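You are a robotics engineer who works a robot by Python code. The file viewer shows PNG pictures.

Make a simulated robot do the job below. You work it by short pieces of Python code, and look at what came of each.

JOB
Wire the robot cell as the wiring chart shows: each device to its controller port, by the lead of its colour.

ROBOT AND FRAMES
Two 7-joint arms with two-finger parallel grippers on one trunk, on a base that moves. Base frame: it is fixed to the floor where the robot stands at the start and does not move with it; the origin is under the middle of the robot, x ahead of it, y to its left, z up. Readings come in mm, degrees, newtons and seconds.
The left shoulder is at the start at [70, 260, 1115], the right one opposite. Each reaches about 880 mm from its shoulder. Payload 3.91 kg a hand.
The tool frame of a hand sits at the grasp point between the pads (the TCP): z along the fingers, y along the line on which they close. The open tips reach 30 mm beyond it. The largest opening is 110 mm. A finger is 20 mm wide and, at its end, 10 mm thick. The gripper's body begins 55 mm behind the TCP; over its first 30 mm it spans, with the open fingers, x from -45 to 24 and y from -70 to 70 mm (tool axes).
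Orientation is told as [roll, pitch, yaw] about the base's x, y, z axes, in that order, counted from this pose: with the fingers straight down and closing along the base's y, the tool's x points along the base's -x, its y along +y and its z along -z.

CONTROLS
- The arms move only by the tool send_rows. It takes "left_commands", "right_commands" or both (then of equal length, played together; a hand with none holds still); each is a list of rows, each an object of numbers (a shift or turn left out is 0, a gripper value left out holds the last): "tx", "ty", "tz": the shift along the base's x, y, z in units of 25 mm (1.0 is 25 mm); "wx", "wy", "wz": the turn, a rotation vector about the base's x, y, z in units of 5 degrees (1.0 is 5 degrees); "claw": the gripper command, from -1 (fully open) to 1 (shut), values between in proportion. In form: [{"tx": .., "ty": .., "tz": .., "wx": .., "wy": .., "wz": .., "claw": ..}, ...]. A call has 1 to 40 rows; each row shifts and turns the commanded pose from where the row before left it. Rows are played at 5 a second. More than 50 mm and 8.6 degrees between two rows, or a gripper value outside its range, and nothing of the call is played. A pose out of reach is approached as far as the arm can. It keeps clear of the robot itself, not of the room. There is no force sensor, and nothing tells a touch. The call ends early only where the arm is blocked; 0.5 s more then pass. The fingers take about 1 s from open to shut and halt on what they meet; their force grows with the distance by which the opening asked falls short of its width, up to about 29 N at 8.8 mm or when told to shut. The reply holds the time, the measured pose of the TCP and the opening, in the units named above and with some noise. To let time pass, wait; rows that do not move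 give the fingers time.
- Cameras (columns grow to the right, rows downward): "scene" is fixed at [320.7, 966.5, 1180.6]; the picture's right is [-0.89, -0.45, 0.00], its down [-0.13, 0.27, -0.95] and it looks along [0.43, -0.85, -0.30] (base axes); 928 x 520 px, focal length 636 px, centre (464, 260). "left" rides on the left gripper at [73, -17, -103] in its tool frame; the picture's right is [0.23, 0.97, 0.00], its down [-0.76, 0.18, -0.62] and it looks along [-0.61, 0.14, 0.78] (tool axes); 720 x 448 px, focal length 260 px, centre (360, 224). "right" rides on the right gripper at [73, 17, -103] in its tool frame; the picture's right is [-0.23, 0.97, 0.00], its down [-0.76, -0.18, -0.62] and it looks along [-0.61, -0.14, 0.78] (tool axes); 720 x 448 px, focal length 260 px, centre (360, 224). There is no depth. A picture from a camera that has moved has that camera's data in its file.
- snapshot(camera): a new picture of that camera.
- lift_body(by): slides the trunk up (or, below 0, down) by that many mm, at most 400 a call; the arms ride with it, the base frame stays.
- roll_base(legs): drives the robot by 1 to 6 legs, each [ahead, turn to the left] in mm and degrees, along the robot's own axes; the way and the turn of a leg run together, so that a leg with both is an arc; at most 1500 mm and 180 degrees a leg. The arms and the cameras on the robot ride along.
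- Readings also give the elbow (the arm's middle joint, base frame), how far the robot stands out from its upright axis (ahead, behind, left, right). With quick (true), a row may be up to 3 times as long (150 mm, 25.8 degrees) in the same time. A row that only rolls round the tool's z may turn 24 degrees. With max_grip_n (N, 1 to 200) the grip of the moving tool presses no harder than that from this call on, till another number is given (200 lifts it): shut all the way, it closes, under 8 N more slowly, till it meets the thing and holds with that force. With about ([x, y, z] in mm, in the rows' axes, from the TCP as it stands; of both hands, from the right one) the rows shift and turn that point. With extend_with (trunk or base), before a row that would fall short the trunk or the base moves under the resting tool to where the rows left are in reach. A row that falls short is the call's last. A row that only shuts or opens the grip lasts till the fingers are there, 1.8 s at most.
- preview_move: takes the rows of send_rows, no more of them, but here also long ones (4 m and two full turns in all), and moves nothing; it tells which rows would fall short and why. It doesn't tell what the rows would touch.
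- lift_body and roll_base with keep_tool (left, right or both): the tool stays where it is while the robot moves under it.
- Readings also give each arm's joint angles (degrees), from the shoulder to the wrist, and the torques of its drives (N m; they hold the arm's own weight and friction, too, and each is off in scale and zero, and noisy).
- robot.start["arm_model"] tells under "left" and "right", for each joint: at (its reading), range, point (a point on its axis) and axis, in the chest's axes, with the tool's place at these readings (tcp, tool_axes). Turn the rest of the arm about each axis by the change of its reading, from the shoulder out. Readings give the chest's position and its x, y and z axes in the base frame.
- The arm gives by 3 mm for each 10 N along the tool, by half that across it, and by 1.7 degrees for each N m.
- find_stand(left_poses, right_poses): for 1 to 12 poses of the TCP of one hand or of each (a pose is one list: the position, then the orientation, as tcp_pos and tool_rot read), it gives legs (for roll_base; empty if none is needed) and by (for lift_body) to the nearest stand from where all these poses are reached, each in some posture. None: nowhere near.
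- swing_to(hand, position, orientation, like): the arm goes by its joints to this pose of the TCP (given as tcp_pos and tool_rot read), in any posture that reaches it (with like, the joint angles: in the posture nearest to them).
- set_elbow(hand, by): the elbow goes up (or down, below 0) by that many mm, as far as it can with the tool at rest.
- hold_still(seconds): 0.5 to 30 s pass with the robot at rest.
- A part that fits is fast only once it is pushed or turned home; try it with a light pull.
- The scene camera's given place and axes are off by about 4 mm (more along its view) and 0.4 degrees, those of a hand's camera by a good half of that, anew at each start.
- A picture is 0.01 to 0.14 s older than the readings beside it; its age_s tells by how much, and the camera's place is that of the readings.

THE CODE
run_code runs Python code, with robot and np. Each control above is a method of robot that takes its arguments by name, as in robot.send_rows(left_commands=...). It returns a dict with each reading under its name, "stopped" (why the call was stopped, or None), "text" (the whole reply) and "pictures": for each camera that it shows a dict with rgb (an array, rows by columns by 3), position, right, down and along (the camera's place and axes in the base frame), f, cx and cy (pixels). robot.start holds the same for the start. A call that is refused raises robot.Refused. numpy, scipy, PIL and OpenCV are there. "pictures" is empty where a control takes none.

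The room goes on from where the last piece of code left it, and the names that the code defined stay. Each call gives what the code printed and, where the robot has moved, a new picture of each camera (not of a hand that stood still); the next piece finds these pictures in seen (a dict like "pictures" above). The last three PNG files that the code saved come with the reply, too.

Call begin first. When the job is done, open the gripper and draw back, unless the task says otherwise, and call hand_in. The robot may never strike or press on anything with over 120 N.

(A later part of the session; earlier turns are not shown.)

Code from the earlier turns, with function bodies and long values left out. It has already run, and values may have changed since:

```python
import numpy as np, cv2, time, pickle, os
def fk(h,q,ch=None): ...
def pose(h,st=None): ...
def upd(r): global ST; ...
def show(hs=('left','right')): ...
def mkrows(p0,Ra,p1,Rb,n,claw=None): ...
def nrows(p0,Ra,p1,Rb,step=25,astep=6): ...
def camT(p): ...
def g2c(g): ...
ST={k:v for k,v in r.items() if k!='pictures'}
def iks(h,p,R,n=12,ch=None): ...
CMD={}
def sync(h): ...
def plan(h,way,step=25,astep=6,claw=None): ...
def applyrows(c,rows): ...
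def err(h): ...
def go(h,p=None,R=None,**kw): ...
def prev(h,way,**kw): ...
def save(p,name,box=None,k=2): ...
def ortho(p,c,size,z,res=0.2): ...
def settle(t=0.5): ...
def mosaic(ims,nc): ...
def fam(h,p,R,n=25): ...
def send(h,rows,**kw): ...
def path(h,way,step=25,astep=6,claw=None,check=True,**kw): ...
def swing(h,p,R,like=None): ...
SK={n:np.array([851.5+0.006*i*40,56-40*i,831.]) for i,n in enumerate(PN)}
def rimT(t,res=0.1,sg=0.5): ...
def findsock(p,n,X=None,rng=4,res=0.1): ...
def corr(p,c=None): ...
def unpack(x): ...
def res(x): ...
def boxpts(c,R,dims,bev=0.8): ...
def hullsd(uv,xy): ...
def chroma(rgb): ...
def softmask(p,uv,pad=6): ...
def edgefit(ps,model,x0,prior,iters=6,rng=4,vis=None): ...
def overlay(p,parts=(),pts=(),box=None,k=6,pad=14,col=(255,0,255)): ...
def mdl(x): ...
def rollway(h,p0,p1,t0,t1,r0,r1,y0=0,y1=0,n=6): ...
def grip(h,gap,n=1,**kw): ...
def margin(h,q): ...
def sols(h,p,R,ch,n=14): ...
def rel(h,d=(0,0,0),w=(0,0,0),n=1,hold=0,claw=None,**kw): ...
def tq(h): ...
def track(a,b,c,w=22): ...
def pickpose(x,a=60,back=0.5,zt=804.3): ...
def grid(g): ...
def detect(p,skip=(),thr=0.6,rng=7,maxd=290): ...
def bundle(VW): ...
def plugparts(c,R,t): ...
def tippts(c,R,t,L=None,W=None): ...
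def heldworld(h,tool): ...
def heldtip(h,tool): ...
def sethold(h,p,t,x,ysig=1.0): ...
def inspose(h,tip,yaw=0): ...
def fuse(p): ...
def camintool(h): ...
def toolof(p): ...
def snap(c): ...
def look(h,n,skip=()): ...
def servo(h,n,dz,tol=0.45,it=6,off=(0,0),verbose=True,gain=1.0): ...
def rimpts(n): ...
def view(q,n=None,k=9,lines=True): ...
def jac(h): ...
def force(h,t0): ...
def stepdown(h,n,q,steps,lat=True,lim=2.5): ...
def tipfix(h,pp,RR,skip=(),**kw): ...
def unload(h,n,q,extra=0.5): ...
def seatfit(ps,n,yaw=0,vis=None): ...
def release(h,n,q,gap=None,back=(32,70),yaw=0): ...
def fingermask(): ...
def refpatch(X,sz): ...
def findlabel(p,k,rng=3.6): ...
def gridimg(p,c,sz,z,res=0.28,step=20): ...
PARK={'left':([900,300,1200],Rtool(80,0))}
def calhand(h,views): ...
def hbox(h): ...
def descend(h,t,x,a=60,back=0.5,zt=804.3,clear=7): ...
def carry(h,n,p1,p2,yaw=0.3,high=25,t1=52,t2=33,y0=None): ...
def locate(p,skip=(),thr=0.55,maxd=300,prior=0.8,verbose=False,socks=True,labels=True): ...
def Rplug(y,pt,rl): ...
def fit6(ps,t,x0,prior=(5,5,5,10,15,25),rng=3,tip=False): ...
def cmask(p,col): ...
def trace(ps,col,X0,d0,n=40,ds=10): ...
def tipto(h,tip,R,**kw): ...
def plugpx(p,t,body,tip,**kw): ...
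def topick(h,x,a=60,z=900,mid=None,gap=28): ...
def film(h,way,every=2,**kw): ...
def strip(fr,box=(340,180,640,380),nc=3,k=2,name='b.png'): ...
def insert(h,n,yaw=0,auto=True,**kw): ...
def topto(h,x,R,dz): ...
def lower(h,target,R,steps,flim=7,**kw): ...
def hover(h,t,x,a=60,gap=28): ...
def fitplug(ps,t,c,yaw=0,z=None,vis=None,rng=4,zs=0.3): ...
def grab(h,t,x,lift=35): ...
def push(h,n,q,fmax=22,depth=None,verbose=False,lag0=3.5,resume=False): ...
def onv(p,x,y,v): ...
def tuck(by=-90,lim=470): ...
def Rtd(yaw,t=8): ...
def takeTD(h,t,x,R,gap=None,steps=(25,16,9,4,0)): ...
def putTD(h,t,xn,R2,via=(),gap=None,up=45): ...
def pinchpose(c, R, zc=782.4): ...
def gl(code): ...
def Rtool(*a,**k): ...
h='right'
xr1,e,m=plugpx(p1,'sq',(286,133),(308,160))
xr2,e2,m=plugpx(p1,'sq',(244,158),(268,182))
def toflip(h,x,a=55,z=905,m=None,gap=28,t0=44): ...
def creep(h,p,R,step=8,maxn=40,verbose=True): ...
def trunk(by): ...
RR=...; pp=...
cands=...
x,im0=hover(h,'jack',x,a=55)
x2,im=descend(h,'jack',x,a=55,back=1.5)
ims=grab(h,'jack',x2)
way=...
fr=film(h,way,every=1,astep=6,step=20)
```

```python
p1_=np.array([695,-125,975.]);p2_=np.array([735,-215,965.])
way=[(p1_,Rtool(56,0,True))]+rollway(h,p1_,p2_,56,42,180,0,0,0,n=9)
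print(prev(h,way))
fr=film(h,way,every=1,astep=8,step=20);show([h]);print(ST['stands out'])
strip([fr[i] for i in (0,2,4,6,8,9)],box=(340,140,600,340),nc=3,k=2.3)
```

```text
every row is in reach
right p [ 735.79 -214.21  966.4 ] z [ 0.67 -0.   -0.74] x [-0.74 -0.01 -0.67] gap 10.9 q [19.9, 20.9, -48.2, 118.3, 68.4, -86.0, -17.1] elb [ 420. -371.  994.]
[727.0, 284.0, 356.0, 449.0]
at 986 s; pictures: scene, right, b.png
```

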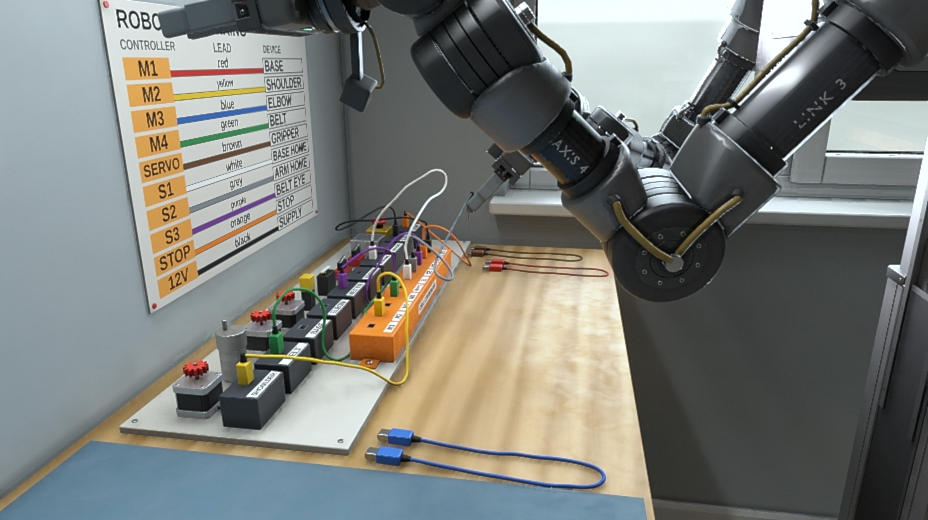

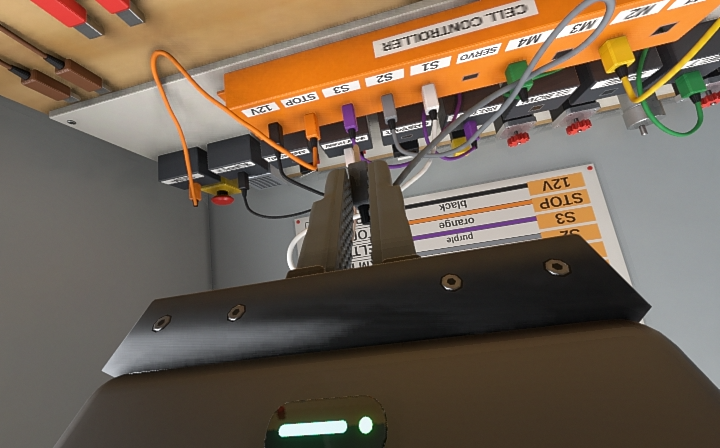

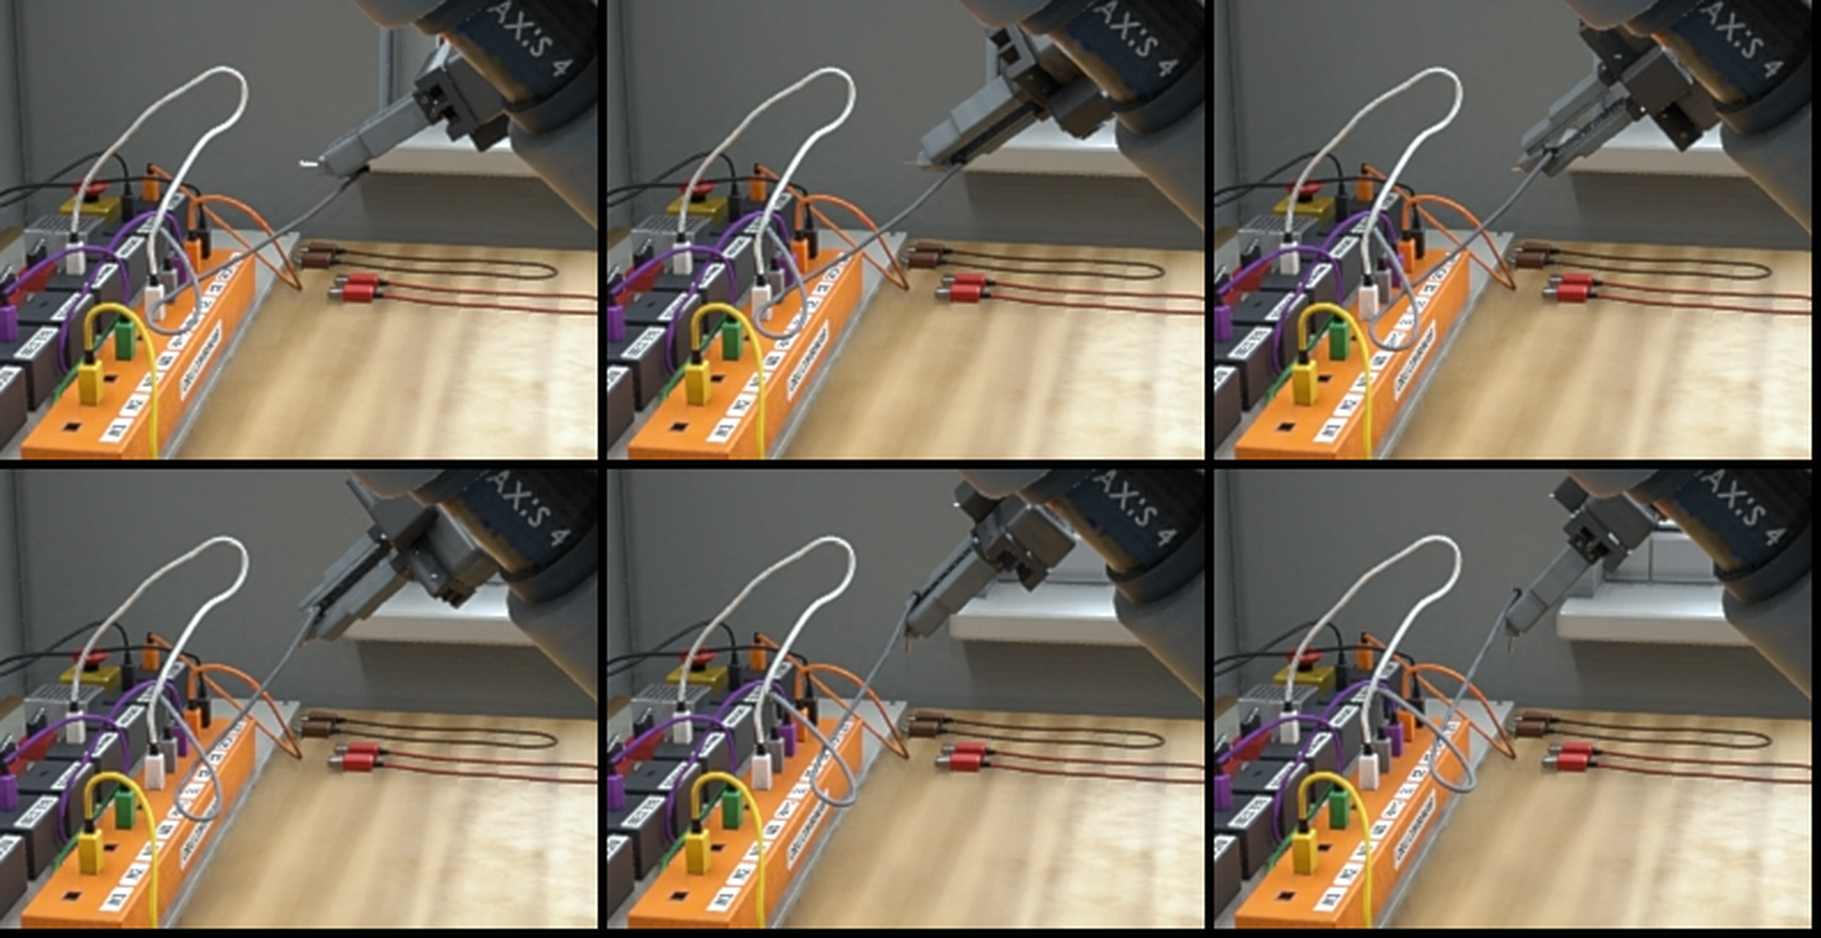

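```python
n='ARMHOME'
pi,Ri=inspose(h,SK[n]+[0,0,25],8);print(pi,SK[n])
way=[([750,-300,965],Rtool(40,3)),([790,-350,965],Rtool(38,8)),([860,-348,960],Ri),([915,-335,940],Ri)]
print(prev(h,way+[(pi,Ri)]))
fr=film(h,way,every=1,astep=8,step=20);show([h]);print(ST['stands out'])
strip(fr,box=(320,140,580,340),nc=2,k=3)
p1=locate(snap(h));save(p1['rgb'],'a.png',k=2)
```

```text
[ 929.47 -328.38  903.27] [ 947.05 -326.15  830.39]
every row is in reach
right p [ 915.79 -333.53  939.8 ] z [ 0.57  0.08 -0.82] x [-0.81 -0.11 -0.58] gap 10.9 q [44.8, -13.7, 35.6, 71.6, 40.2, -69.6, -78.6] elb [ 554. -188. 1078.]
[735.0, 284.0, 356.0, 401.0]
at 992 s; pictures: scene, right, b.png, a.png
```

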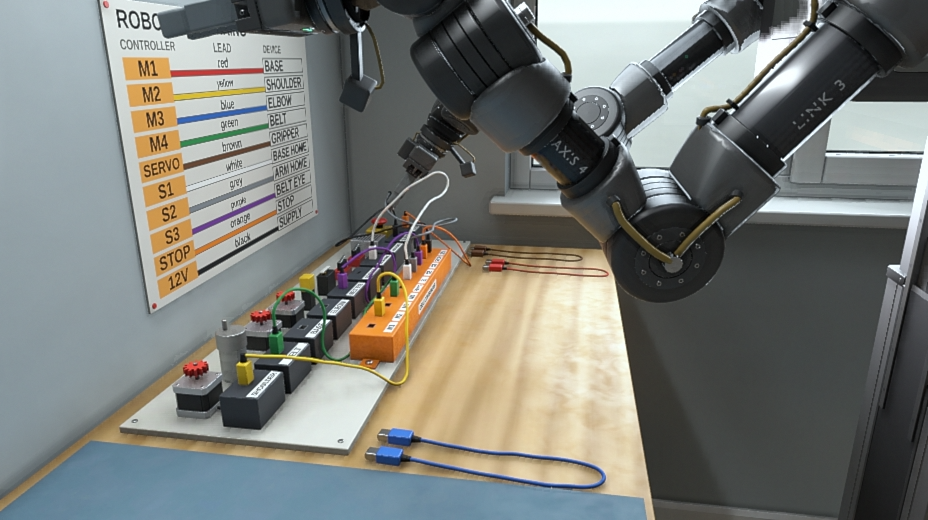

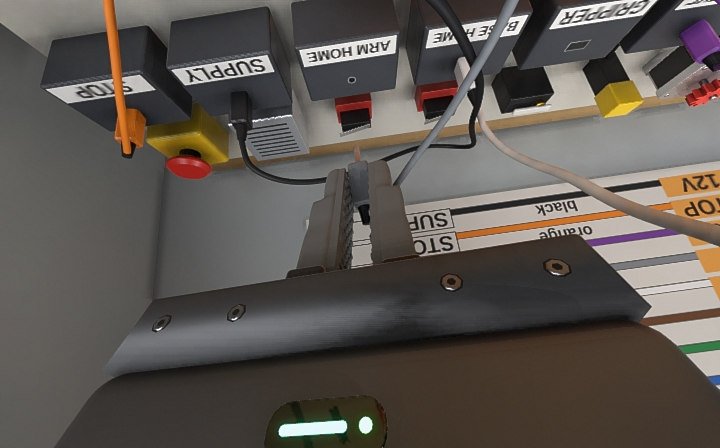

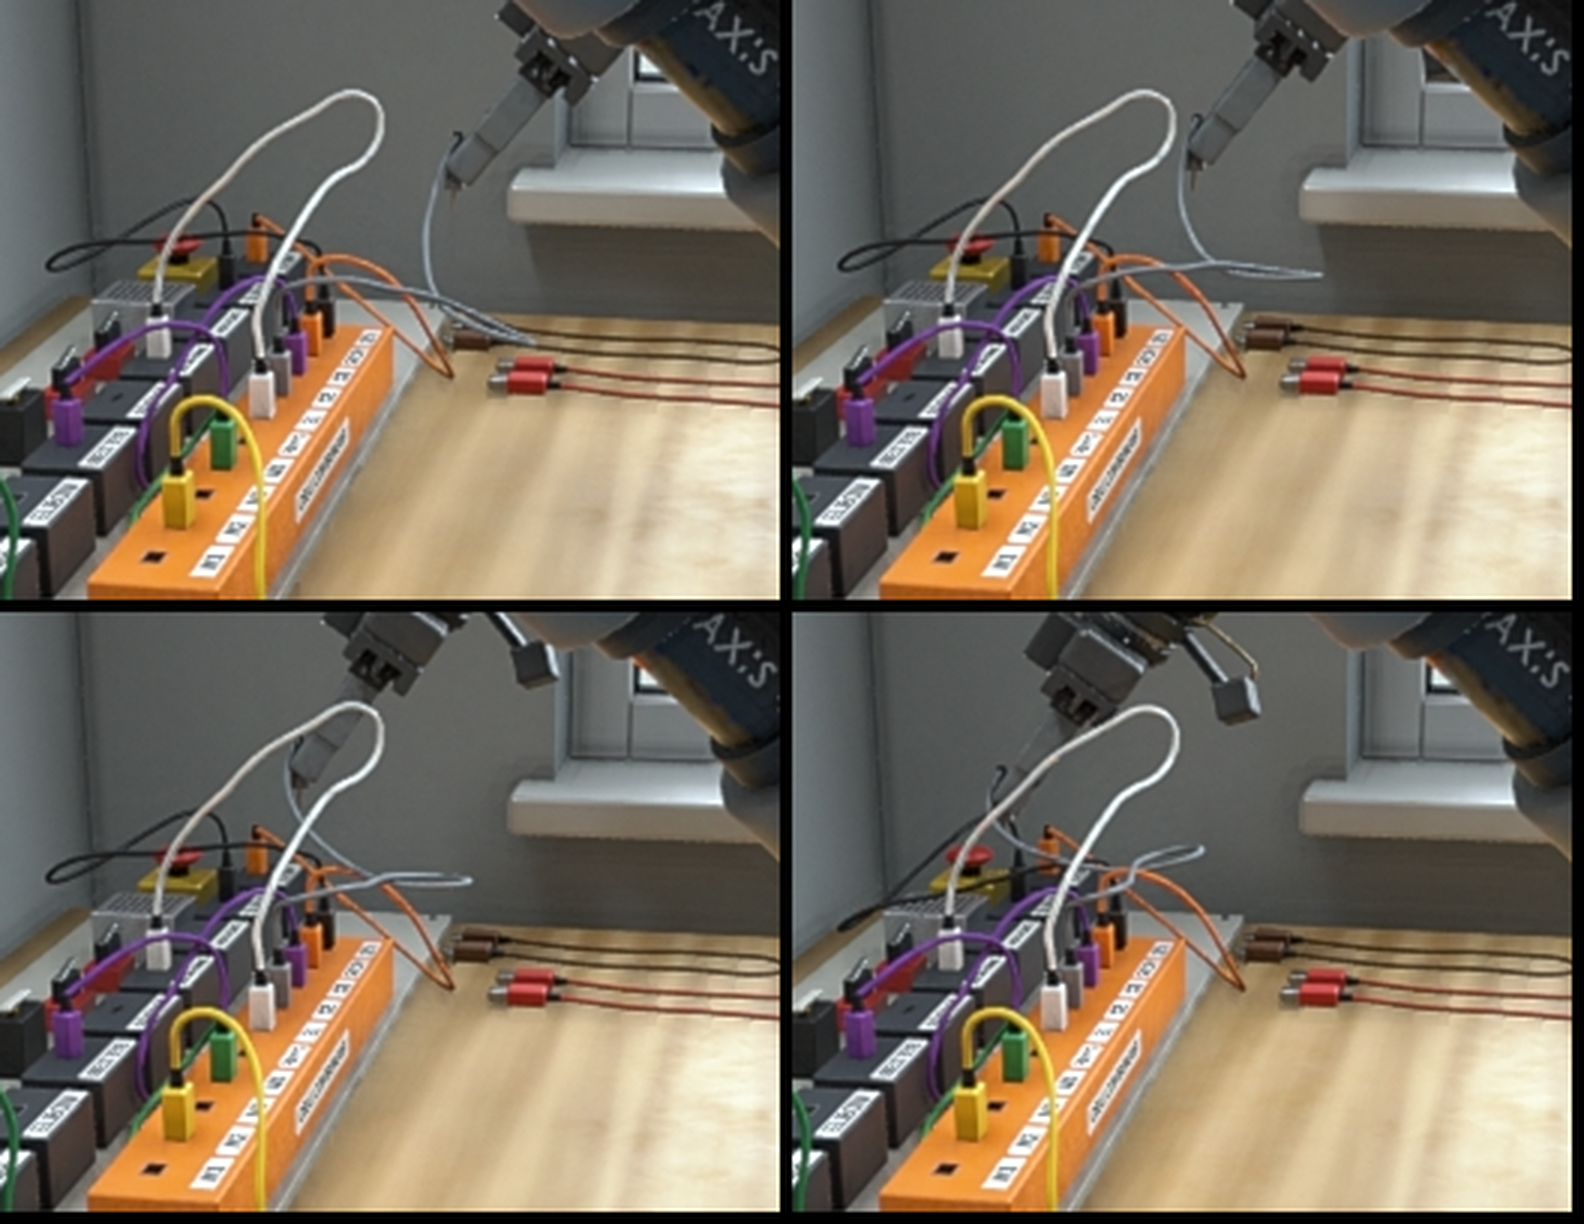

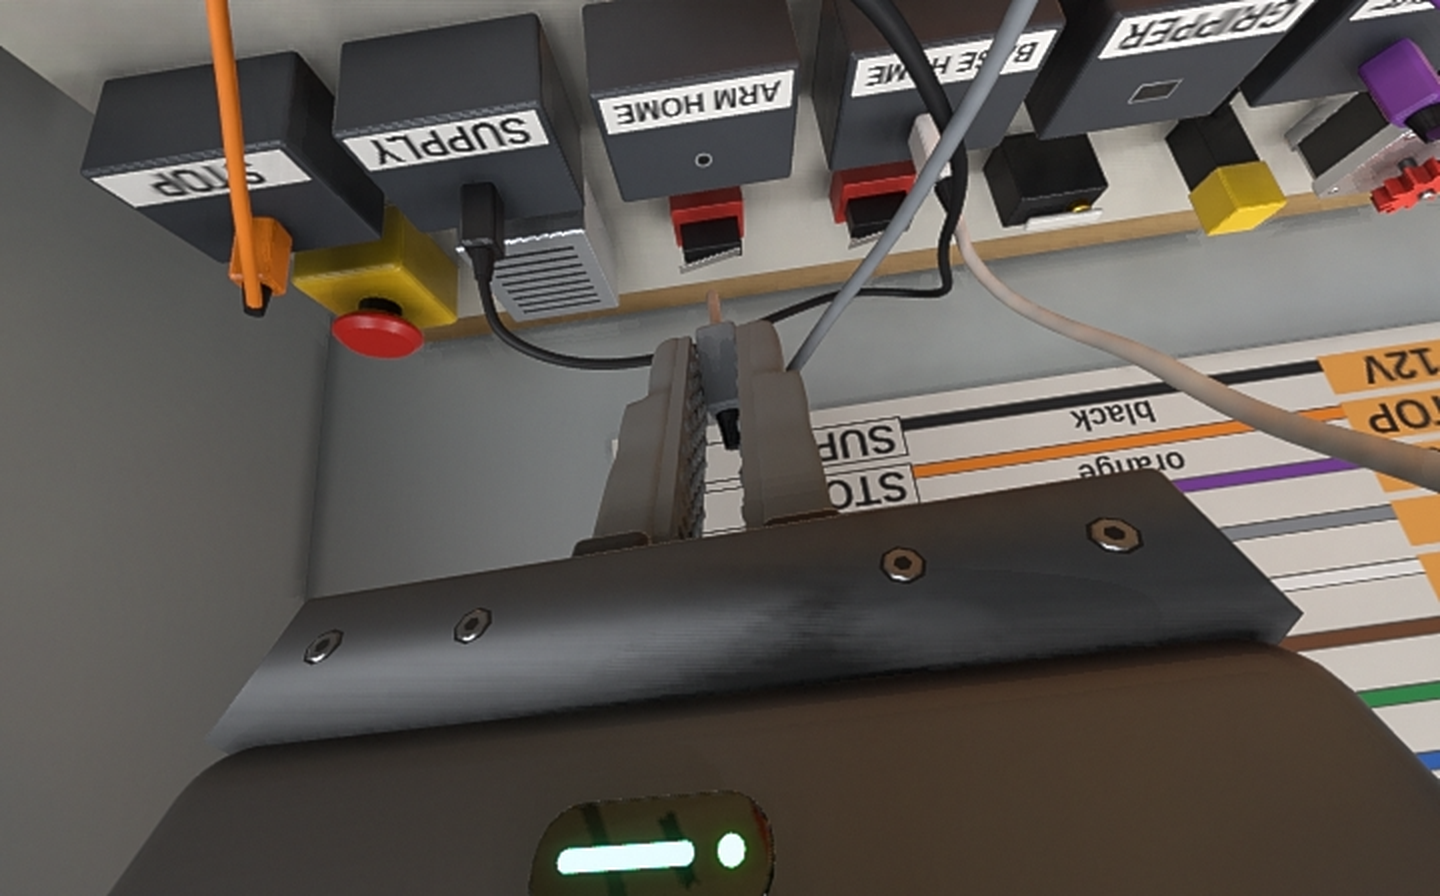

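```python
path(h,[(pi,Ri)],step=12)
q,state=insert(h,n,yaw=8);print(state);show([h]);print(ST['stands out'])
```

```text
above [ 0.29 -0.16  4.17] 9
3.2/-0N 1.3/0N -0.5/-1N -0.9/0N -2.7/-2N -3.3/1N -4.5/4N -7.3/1N -7.8/2N -8.8/8N -9.6/7N -12.7/8N -13.5/10N -13.8/7N
home [ -0.3   -0.07 -13.81] marks 10 F [-0.5 -0.9 -6.6]
unloaded [ -0.33  -0.04 -13.76] [ 2.1 -0.1 -0.6]
gap under body [ 0.35 10.62  0.22] 0.10218743219011839 11
home
right p [ 870.23 -338.05  947.6 ] z [ 0.57  0.08 -0.82] x [-0.81 -0.11 -0.58] gap 20.8 q [37.4, -12.6, 27.5, 84.0, 47.4, -78.6, -80.5] elb [ 524. -191. 1047.]
[727.0, 284.0, 356.0, 405.0]
at 1008 s; pictures: scene, right, a.png
```

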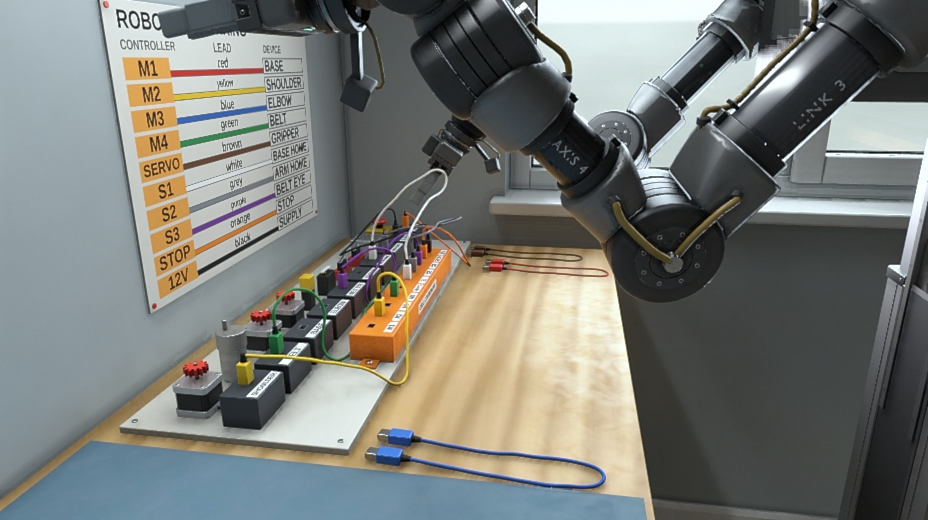

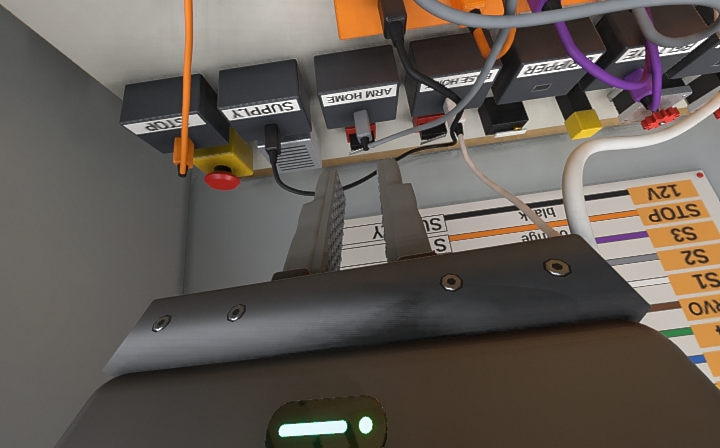

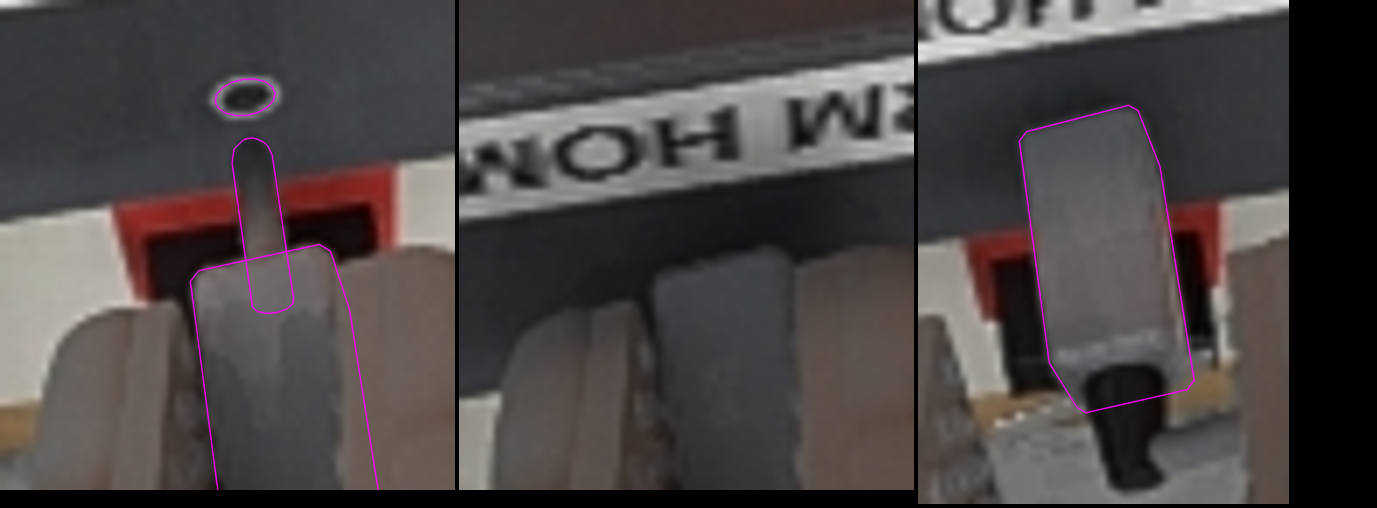

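```python
R=Rtd(0,12);x=xr1.copy()
way=[([800,-375,985],Rtool(38,3)),([730,-385,965],Rtool(38,0)),([705,-375,900],Rtool(28,0)),(topto(h,x,R,40),R)]
print(prev(h,way+[(topto(h,x,R,0),R)]))
fr=film(h,way,every=1,astep=6,step=25,claw=g2c(25));show([h]);print(ST['stands out'])
p1=locate(snap(h),verbose=True)
x,e,n_,m=fitplug([p1],'sq',x[:2],0);print(x,e)
save(overlay(p1,m,box=(0,0,720,330),k=2),'a.png',k=1)
```

```text
every row is in reach
right p [ 724.82 -360.9   855.9 ] z [ 0.2   0.   -0.98] x [-0.98 -0.   -0.2 ] gap 25.0 q [16.6, 9.0, -4.7, 91.9, 57.4, -101.1, -52.8] elb [ 413. -318.  974.]
[727.0, 284.0, 356.0, 418.0]
0 marks [0. 0. 0. 0. 0. 0.] res None
[ 730.76 -361.57  787.5    -0.9 ] 0.10241939263029809
at 1013 s; pictures: scene, right, a.png
```

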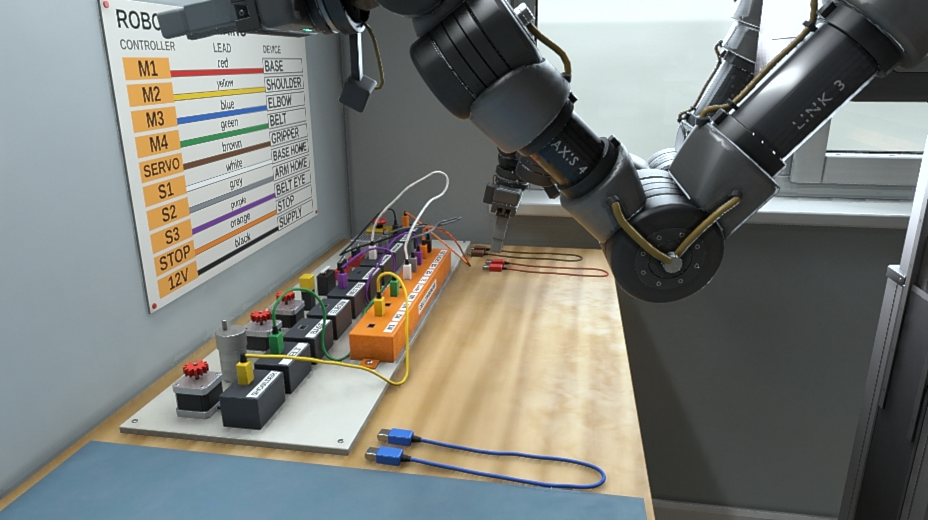

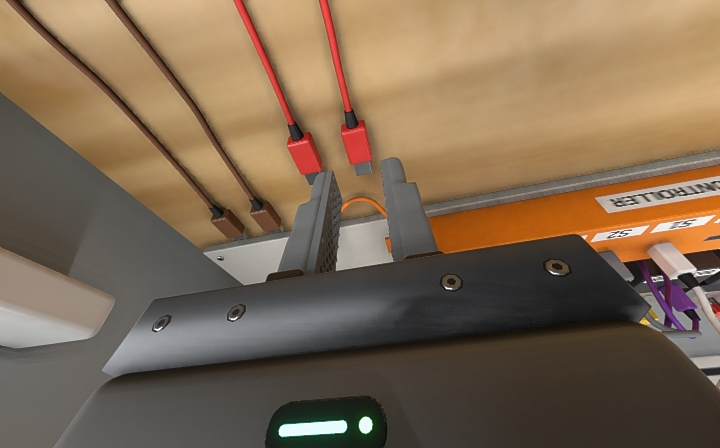

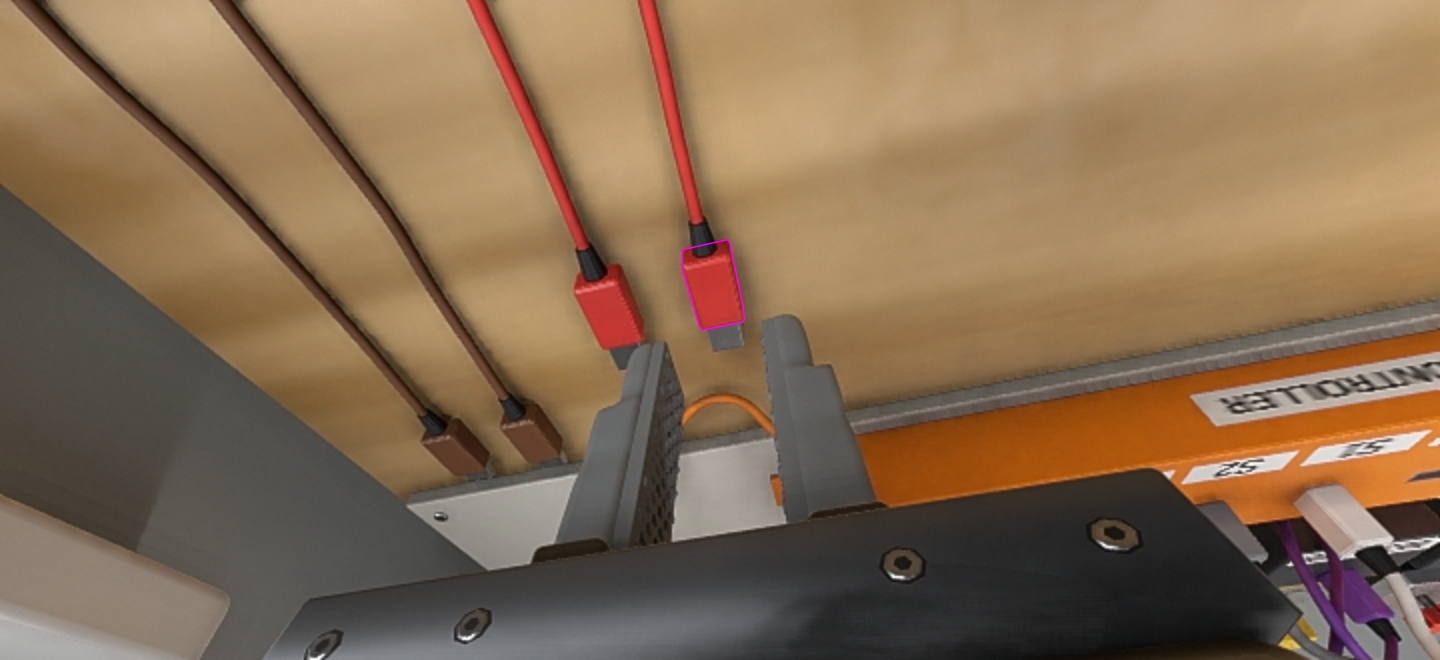

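```python
sillA=p1
R=Rtd(x[3],12)
i0=takeTD(h,'sq',x,R,steps=(25,16,9,4,0.8))
R2=Rtd(22,12)
i1=putTD(h,'sq',[725,-120],R2,via=[(topto(h,[712,-330],R,14),R)])
p1=locate(snap(h))
xb,e,n_,m=fitplug([p1],'sq',xr2[:2],-20,rng=5);print(xb,e)
R=Rtd(-15,12)
path(h,[(topto(h,[705,-200],R2,40),R2),(topto(h,[705,-380],R,40),R),(topto(h,xr2,R,40),R)],claw=g2c(25))
p1=locate(snap(h));sillB=p1
xb,e,n_,m=fitplug([p1],'sq',xr2[:2],-20,rng=5);xb,e,n_,m=fitplug([p1],'sq',xb[:2],xb[3],rng=2);print(xb,e)
save(mosaic([overlay(q,box=(200,0,560,300),k=2) for q in (i0,i1)]+[overlay(p1,m,box=(240,40,480,240),k=3)],3),'a.png',k=1)
```

```text
right p [ 723.42 -361.73  813.5 ] z [ 0.21  0.   -0.98] x [-0.98  0.01 -0.21] gap 14.9 q [16.6, 1.1, 6.1, 85.8, 54.1, -90.8, -59.4] elb [ 415. -270.  969.]
numpy/_core/fromnumeric.py:3860: RuntimeWarning: Mean of empty slice.
  return _methods._mean(a, axis=axis, dtype=dtype,
numpy/_core/_methods.py:144: RuntimeWarning: invalid value encountered in scalar divide
  ret = ret.dtype.type(ret / rcount)
[ 730.67 -397.17  787.5   -20.  ] nan
[ 731.72 -394.57  787.5   -28.13] 0.07204593435232667
at 1035 s; pictures: scene, right
```

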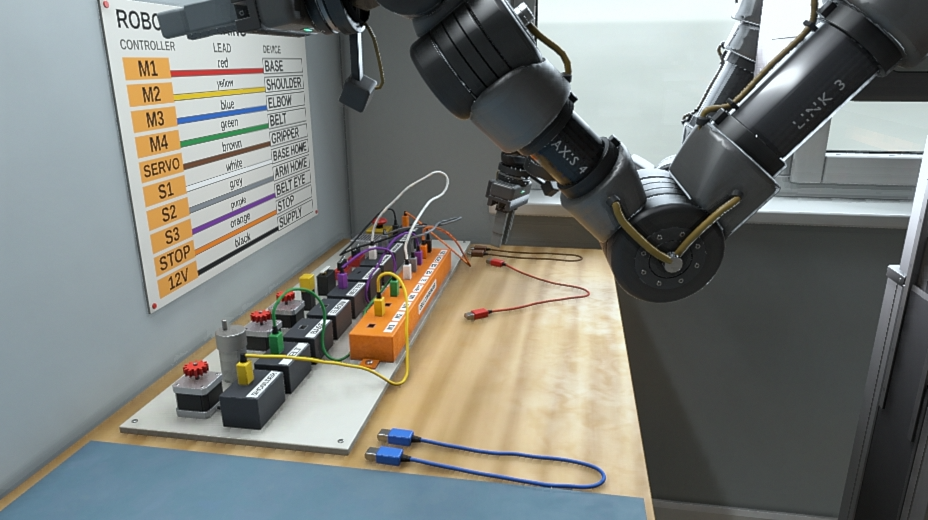

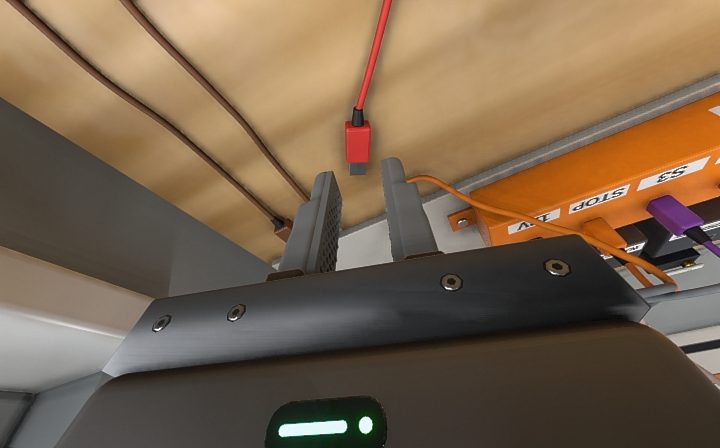

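```python
def Rtd(yaw,t=12): return Rtool(t,yaw)
R=Rtd(xb[3])
print(prev(h,[(topto(h,xb,R,30),R),(topto(h,xb,R,0),R)]))
path(h,[(topto(h,xb,R,30),R)])
i0=takeTD(h,'sq',xb,R,steps=(20,9,4,0.8))
R2=Rtd(0)
i1=putTD(h,'sq',[722,-170],R2,via=[(topto(h,[708,-350],R,14),R)])
R=Rtd(22)
path(h,[(topto(h,[722,-120],R,40),R)],claw=g2c(25))
p1=locate(snap(h))
xa,e,n_,m=fitplug([p1],'sq',[724,-121],28,rng=5);xa,e,n_,m=fitplug([p1],'sq',xa[:2],xa[3],rng=2);print(xa,e)
save(mosaic([overlay(q,box=(200,0,560,300),k=2) for q in (i0,i1)]+[overlay(p1,m,box=(240,40,480,240),k=3)],3),'c.png',k=1)
```

```text
every row is in reach
right p [ 726.37 -391.76  815.3 ] z [ 0.18 -0.09 -0.98] x [-0.86  0.46 -0.2 ] gap 14.7 q [14.9, 6.0, 4.2, 85.9, 37.2, -90.5, -14.1] elb [ 405. -303.  973.]
[ 720.72 -123.46  787.5    26.01] 0.1979251525147195
at 1050 s; pictures: scene, right
```

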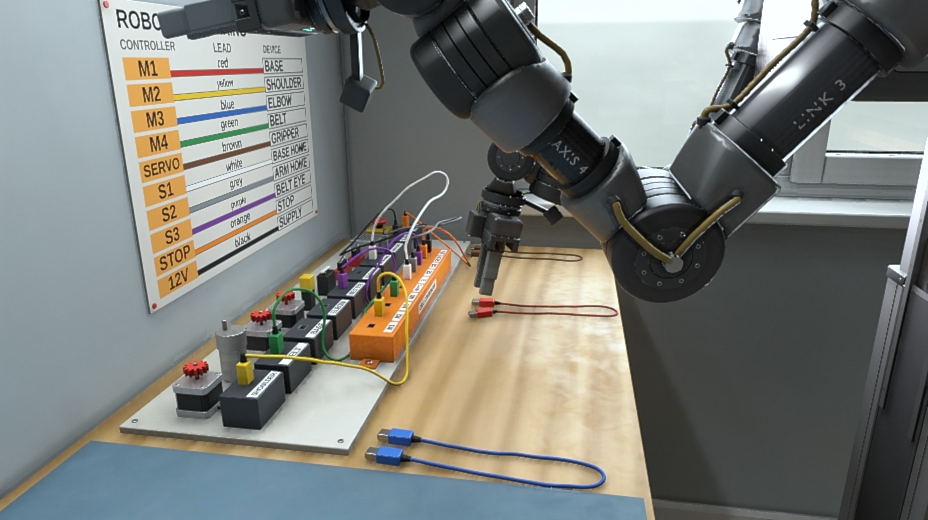

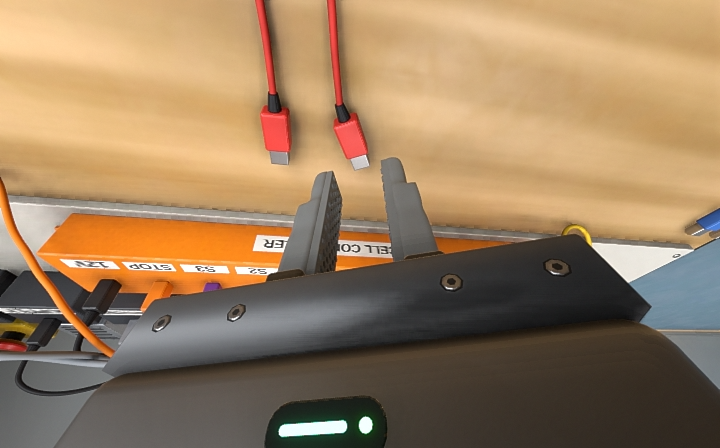

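```python
R=Rtd(xa[3]);R2=Rtd(15)
print(prev(h,[(topto(h,xa,R,0),R),(topto(h,xa,R,14),R),(topto(h,[722,-48],R2,14),R2),(topto(h,[722,-48],R2,0),R2),(topto(h,[722,-48],R2,45),R2)],step=15))
path(h,[(topto(h,xa,R,30),R)])
i0=takeTD(h,'sq',xa,R,steps=(20,9,4,0.5))
i1=putTD(h,'sq',[722,-48],R2)
p1=locate(snap(h))
xa,e,n_,m=fitplug([p1],'sq',[722,-48],20,rng=5);xa,e,n_,m=fitplug([p1],'sq',xa[:2],xa[3],rng=2);print(xa,e)
way=[([715,-90,900],Rtool(35,5)),([715,-150,1000],Rtool(55,0)),([770,-220,1110],Rtool(68,0)),([830,-260,1180],Rtool(76,0)),PARK['right']]
print(prev(h,way))
fr=film(h,way,every=1,astep=8,step=30);show([h]);print(ST['stands out'])
```

```text
every row is in reach
right p [ 716.28 -127.99  813.6 ] z [ 0.19  0.09 -0.98] x [-0.88 -0.43 -0.21] gap 15.0 q [11.9, -5.4, -17.8, 89.7, 20.4, -90.9, -28.0] elb [ 384. -215.  965.]
[721.55 -48.64 787.5   17.08] 0.12850286437898797
every row is in reach
right p [ 771.88 -219.57 1109.4 ] z [ 0.93  0.   -0.38] x [-0.38  0.   -0.93] gap 21.0 q [92.7, 42.5, -126.1, 129.9, 9.3, -81.9, 106.7] elb [ 573. -496. 1317.]
Traceback (most recent call last):
  File "code195", line 11, in <module>
    fr=film(h,way,every=1,astep=8,step=30);show([h]);print(ST['stands out'])
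  File "code89", line 9, in film
    if h=='right' and ST['stands out'][3]>535: show([h]);raise RuntimeError('elbow near wall')
                                                         ^^^^^^^^^^^^^^^^^^^^^^^^^^^^^^^^^^^^^
RuntimeError: elbow near wall
at 1065 s; pictures: scene, right
```

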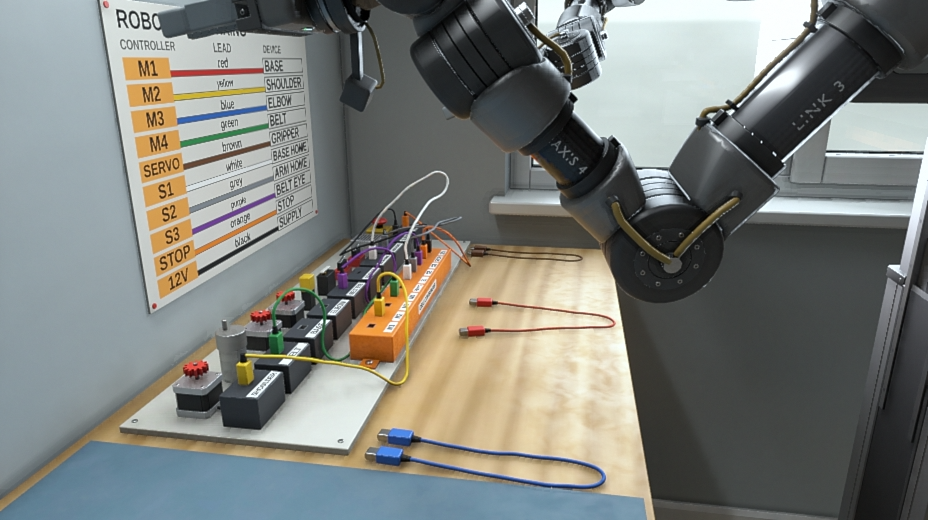

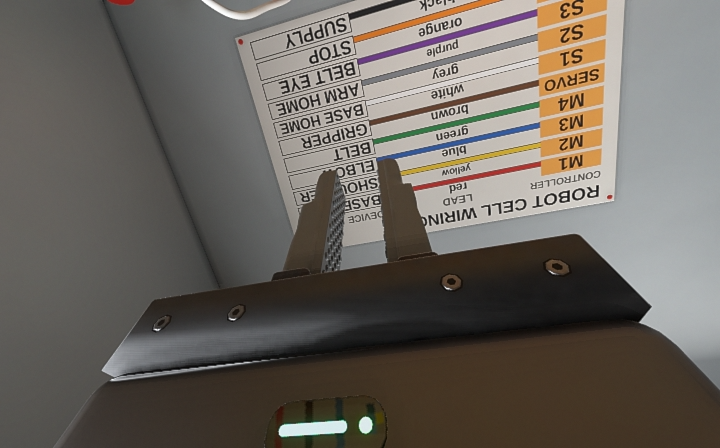

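```python
print(ST['stands out'],ST['stopped'],pose(h)[0]-CMD[h][0])
path(h,[([830,-170,1130],Rtool(68,0))],step=15);show([h]);print(ST['stands out'])
upd(robot.set_elbow(hand='right',by=-260));sync(h);show([h]);print(ST['stands out'])
```

```text
[727.0, 284.0, 355.0, 577.0] None [ 1.88  0.43 -0.6 ]
right p [ 830.53 -169.59 1130.6 ] z [ 0.93  0.   -0.38] x [-0.38 -0.   -0.93] gap 21.0 q [54.6, 35.2, -72.9, 118.8, 19.9, -81.1, 56.5] elb [ 547. -457. 1149.]
[727.0, 284.0, 356.0, 527.0]
right p [ 830.91 -169.7  1130.4 ] z [ 0.93 -0.   -0.37] x [-0.37 -0.01 -0.93] gap 21.0 q [28.3, -0.9, -31.9, 116.7, 69.2, -67.9, -42.9] elb [ 481. -239. 1007.]
[727.0, 284.0, 355.0, 326.0]
at 1069 s; pictures: scene, right
```

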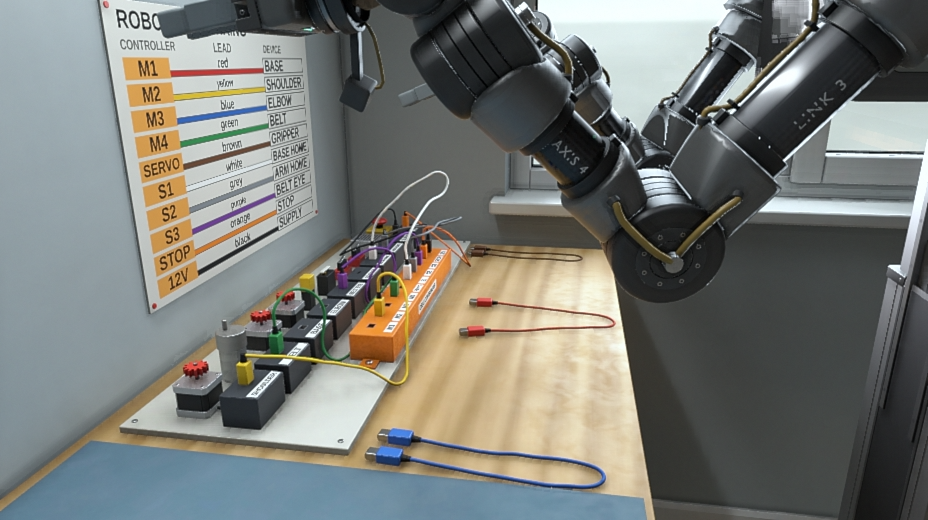

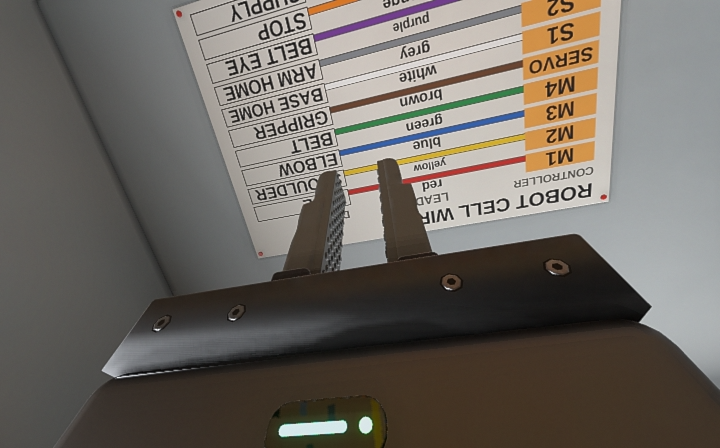

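```python
from scipy.spatial.transform import Rotation as Rot_, Slerp as Slerp_
def gpath(h,way,chunk=40,achunk=18,lim=520,**kw):
    for p_,R_x in way:
        p0,Rc=CMD[h][0].copy(),CMD[h][1].copy();p_=np.asarray(p_,float)
        ang=np.degrees(Rot_.from_matrix(R_x@Rc.T).magnitude())
        k=int(max(1,np.ceil(np.linalg.norm(p_-p0)/chunk),np.ceil(ang/achunk)))
        sl=Slerp_([0,1],Rot_.from_matrix([Rc,R_x]))
        for i in range(1,k+1):
            before=ST['stands out'][3]
            path(h,[(p0+(p_-p0)*i/k,sl(i/k).as_matrix())],**kw)
            if h=='right' and ST['stands out'][3]>lim and ST['stands out'][3]>before:
                show([h]);print(ST['stands out']);raise RuntimeError('near wall')
gpath('right',[([880,-230,1175],Rtool(76,0)),PARK['right']],astep=8,step=25);show(['right']);print(ST['stands out'])
h='left'
x=xa.copy()
topick(h,x,a=55,mid=[800,150,1020],gap=30)
x,im0=hover(h,'sq',x,a=55,gap=30);print(x)
x2,im=descend(h,'sq',x,a=55,back=1.5);print(x2);show([h])
save(mosaic([im0,im],2),'a.png',k=1)
```

```text
right p [ 901.26 -278.9  1201.  ] z [ 0.98  0.   -0.17] x [-0.17  0.   -0.98] gap 21.0 q [30.3, -0.7, 6.0, 110.5, -8.1, -60.6, 2.9] elb [ 494. -257. 1011.]
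[727.0, 284.0, 355.0, 337.0]
left p [706.02 -54.7  898.4 ] z [ 0.76  0.23 -0.61] x [0.58 0.18 0.79] gap 30.0 q [46.0, -4.7, -87.8, 82.5, -29.4, -101.9, -51.7] elb [ 544.  199. 1067.]
plug [722.   -49.08 787.5   17.49] 0.14 56 marks 10
[722.   -49.08 787.5   17.49]
off [ 0.35  0.2  -0.5 ] F [-0.8  0.6 -1.4]
plug [721.89 -48.84 787.5   16.76] 0.15
[721.89 -48.84 787.5   16.76]
left p [703.64 -56.38 806.2 ] z [ 0.78  0.24 -0.57] x [0.55 0.17 0.82] gap 22.9 q [47.0, -10.5, -106.6, 63.7, -23.0, -88.9, -40.1] elb [ 541.  164. 1068.]
at 1086 s; pictures: scene, right, left, a.png
```

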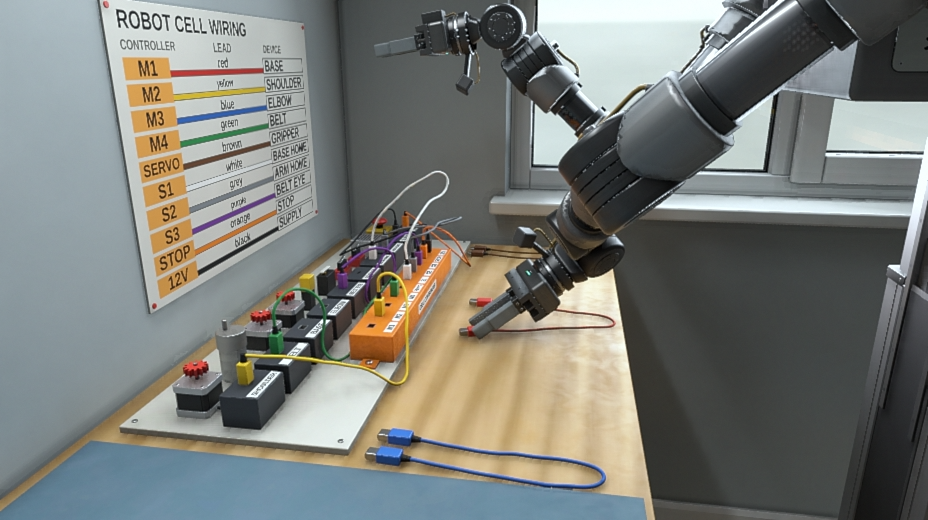

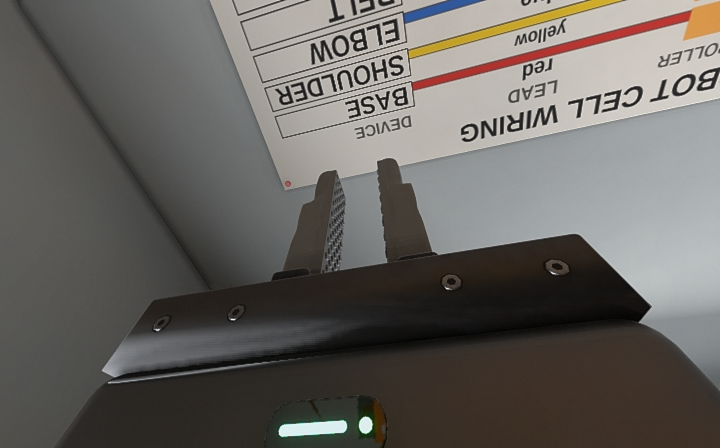

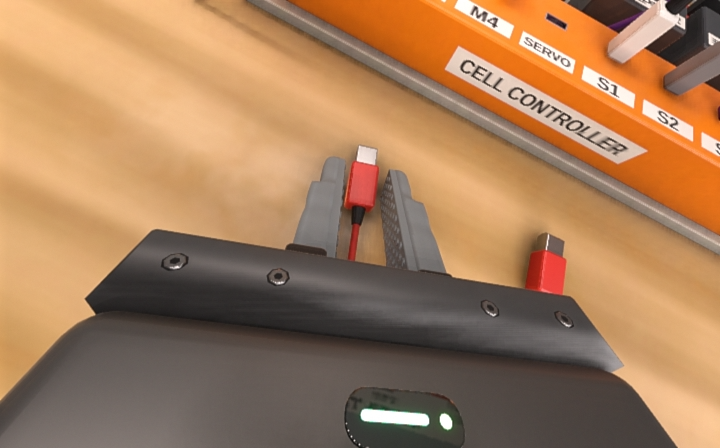

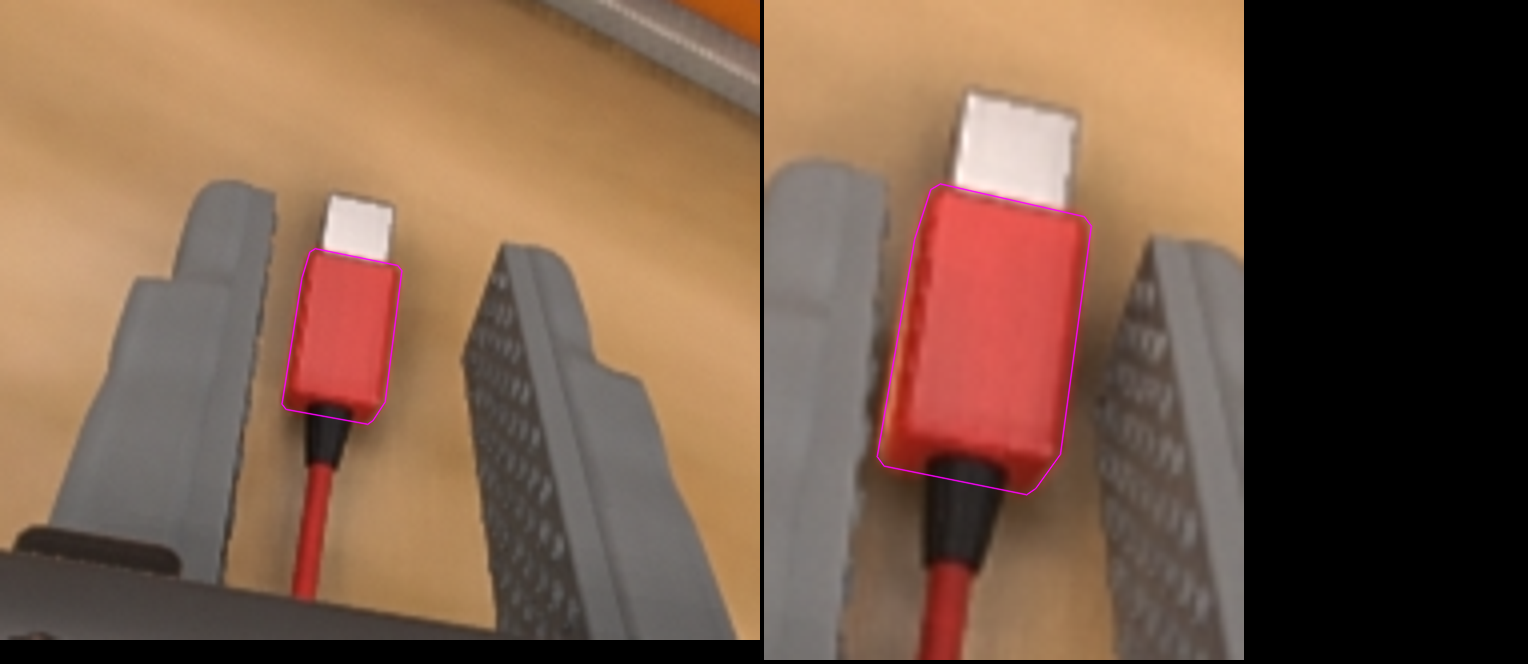

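```python
ims=grab(h,'sq',x2)
n='M1'
pi,Ri=inspose(h,SK[n]+[0,0,25],0.3);print(pi,SK[n])
p1_=np.array([700,0,895.]);p2_=np.array([735,60,925.])
path(h,[(p1_,Rtool(55,5,True))],astep=8,step=20)
va=locate(snap(h))
way=rollway(h,p1_,p2_,55,38,180,0,5,0)
print(prev(h,way))
fr=film(h,way,every=2,astep=8,step=20);show([h])
vb=locate(snap(h))
strip(fr,box=(340,200,640,400),nc=3,k=2)
save(mosaic([overlay(va,box=(0,0,720,300),k=2),overlay(vb,box=(0,0,720,300),k=2)],1),'a.png',k=1)
```

```text
gap 14.9 hold (array([ 0.11, -0.02]), 0.8015022846517519, 48) [-3.12  0.18 27.15] marks 8
gap 14.9
[834.89  53.08 901.04] [853.04  53.35 830.4 ]
every row is in reach
left p [733.07  58.41 924.9 ] z [ 0.62  0.   -0.79] x [-0.79  0.   -0.62] gap 14.9 q [33.0, 14.1, -70.4, 104.5, 32.4, -89.5, 38.5] elb [ 490.  326. 1019.]
at 1096 s; pictures: scene, left, b.png, a.png
```

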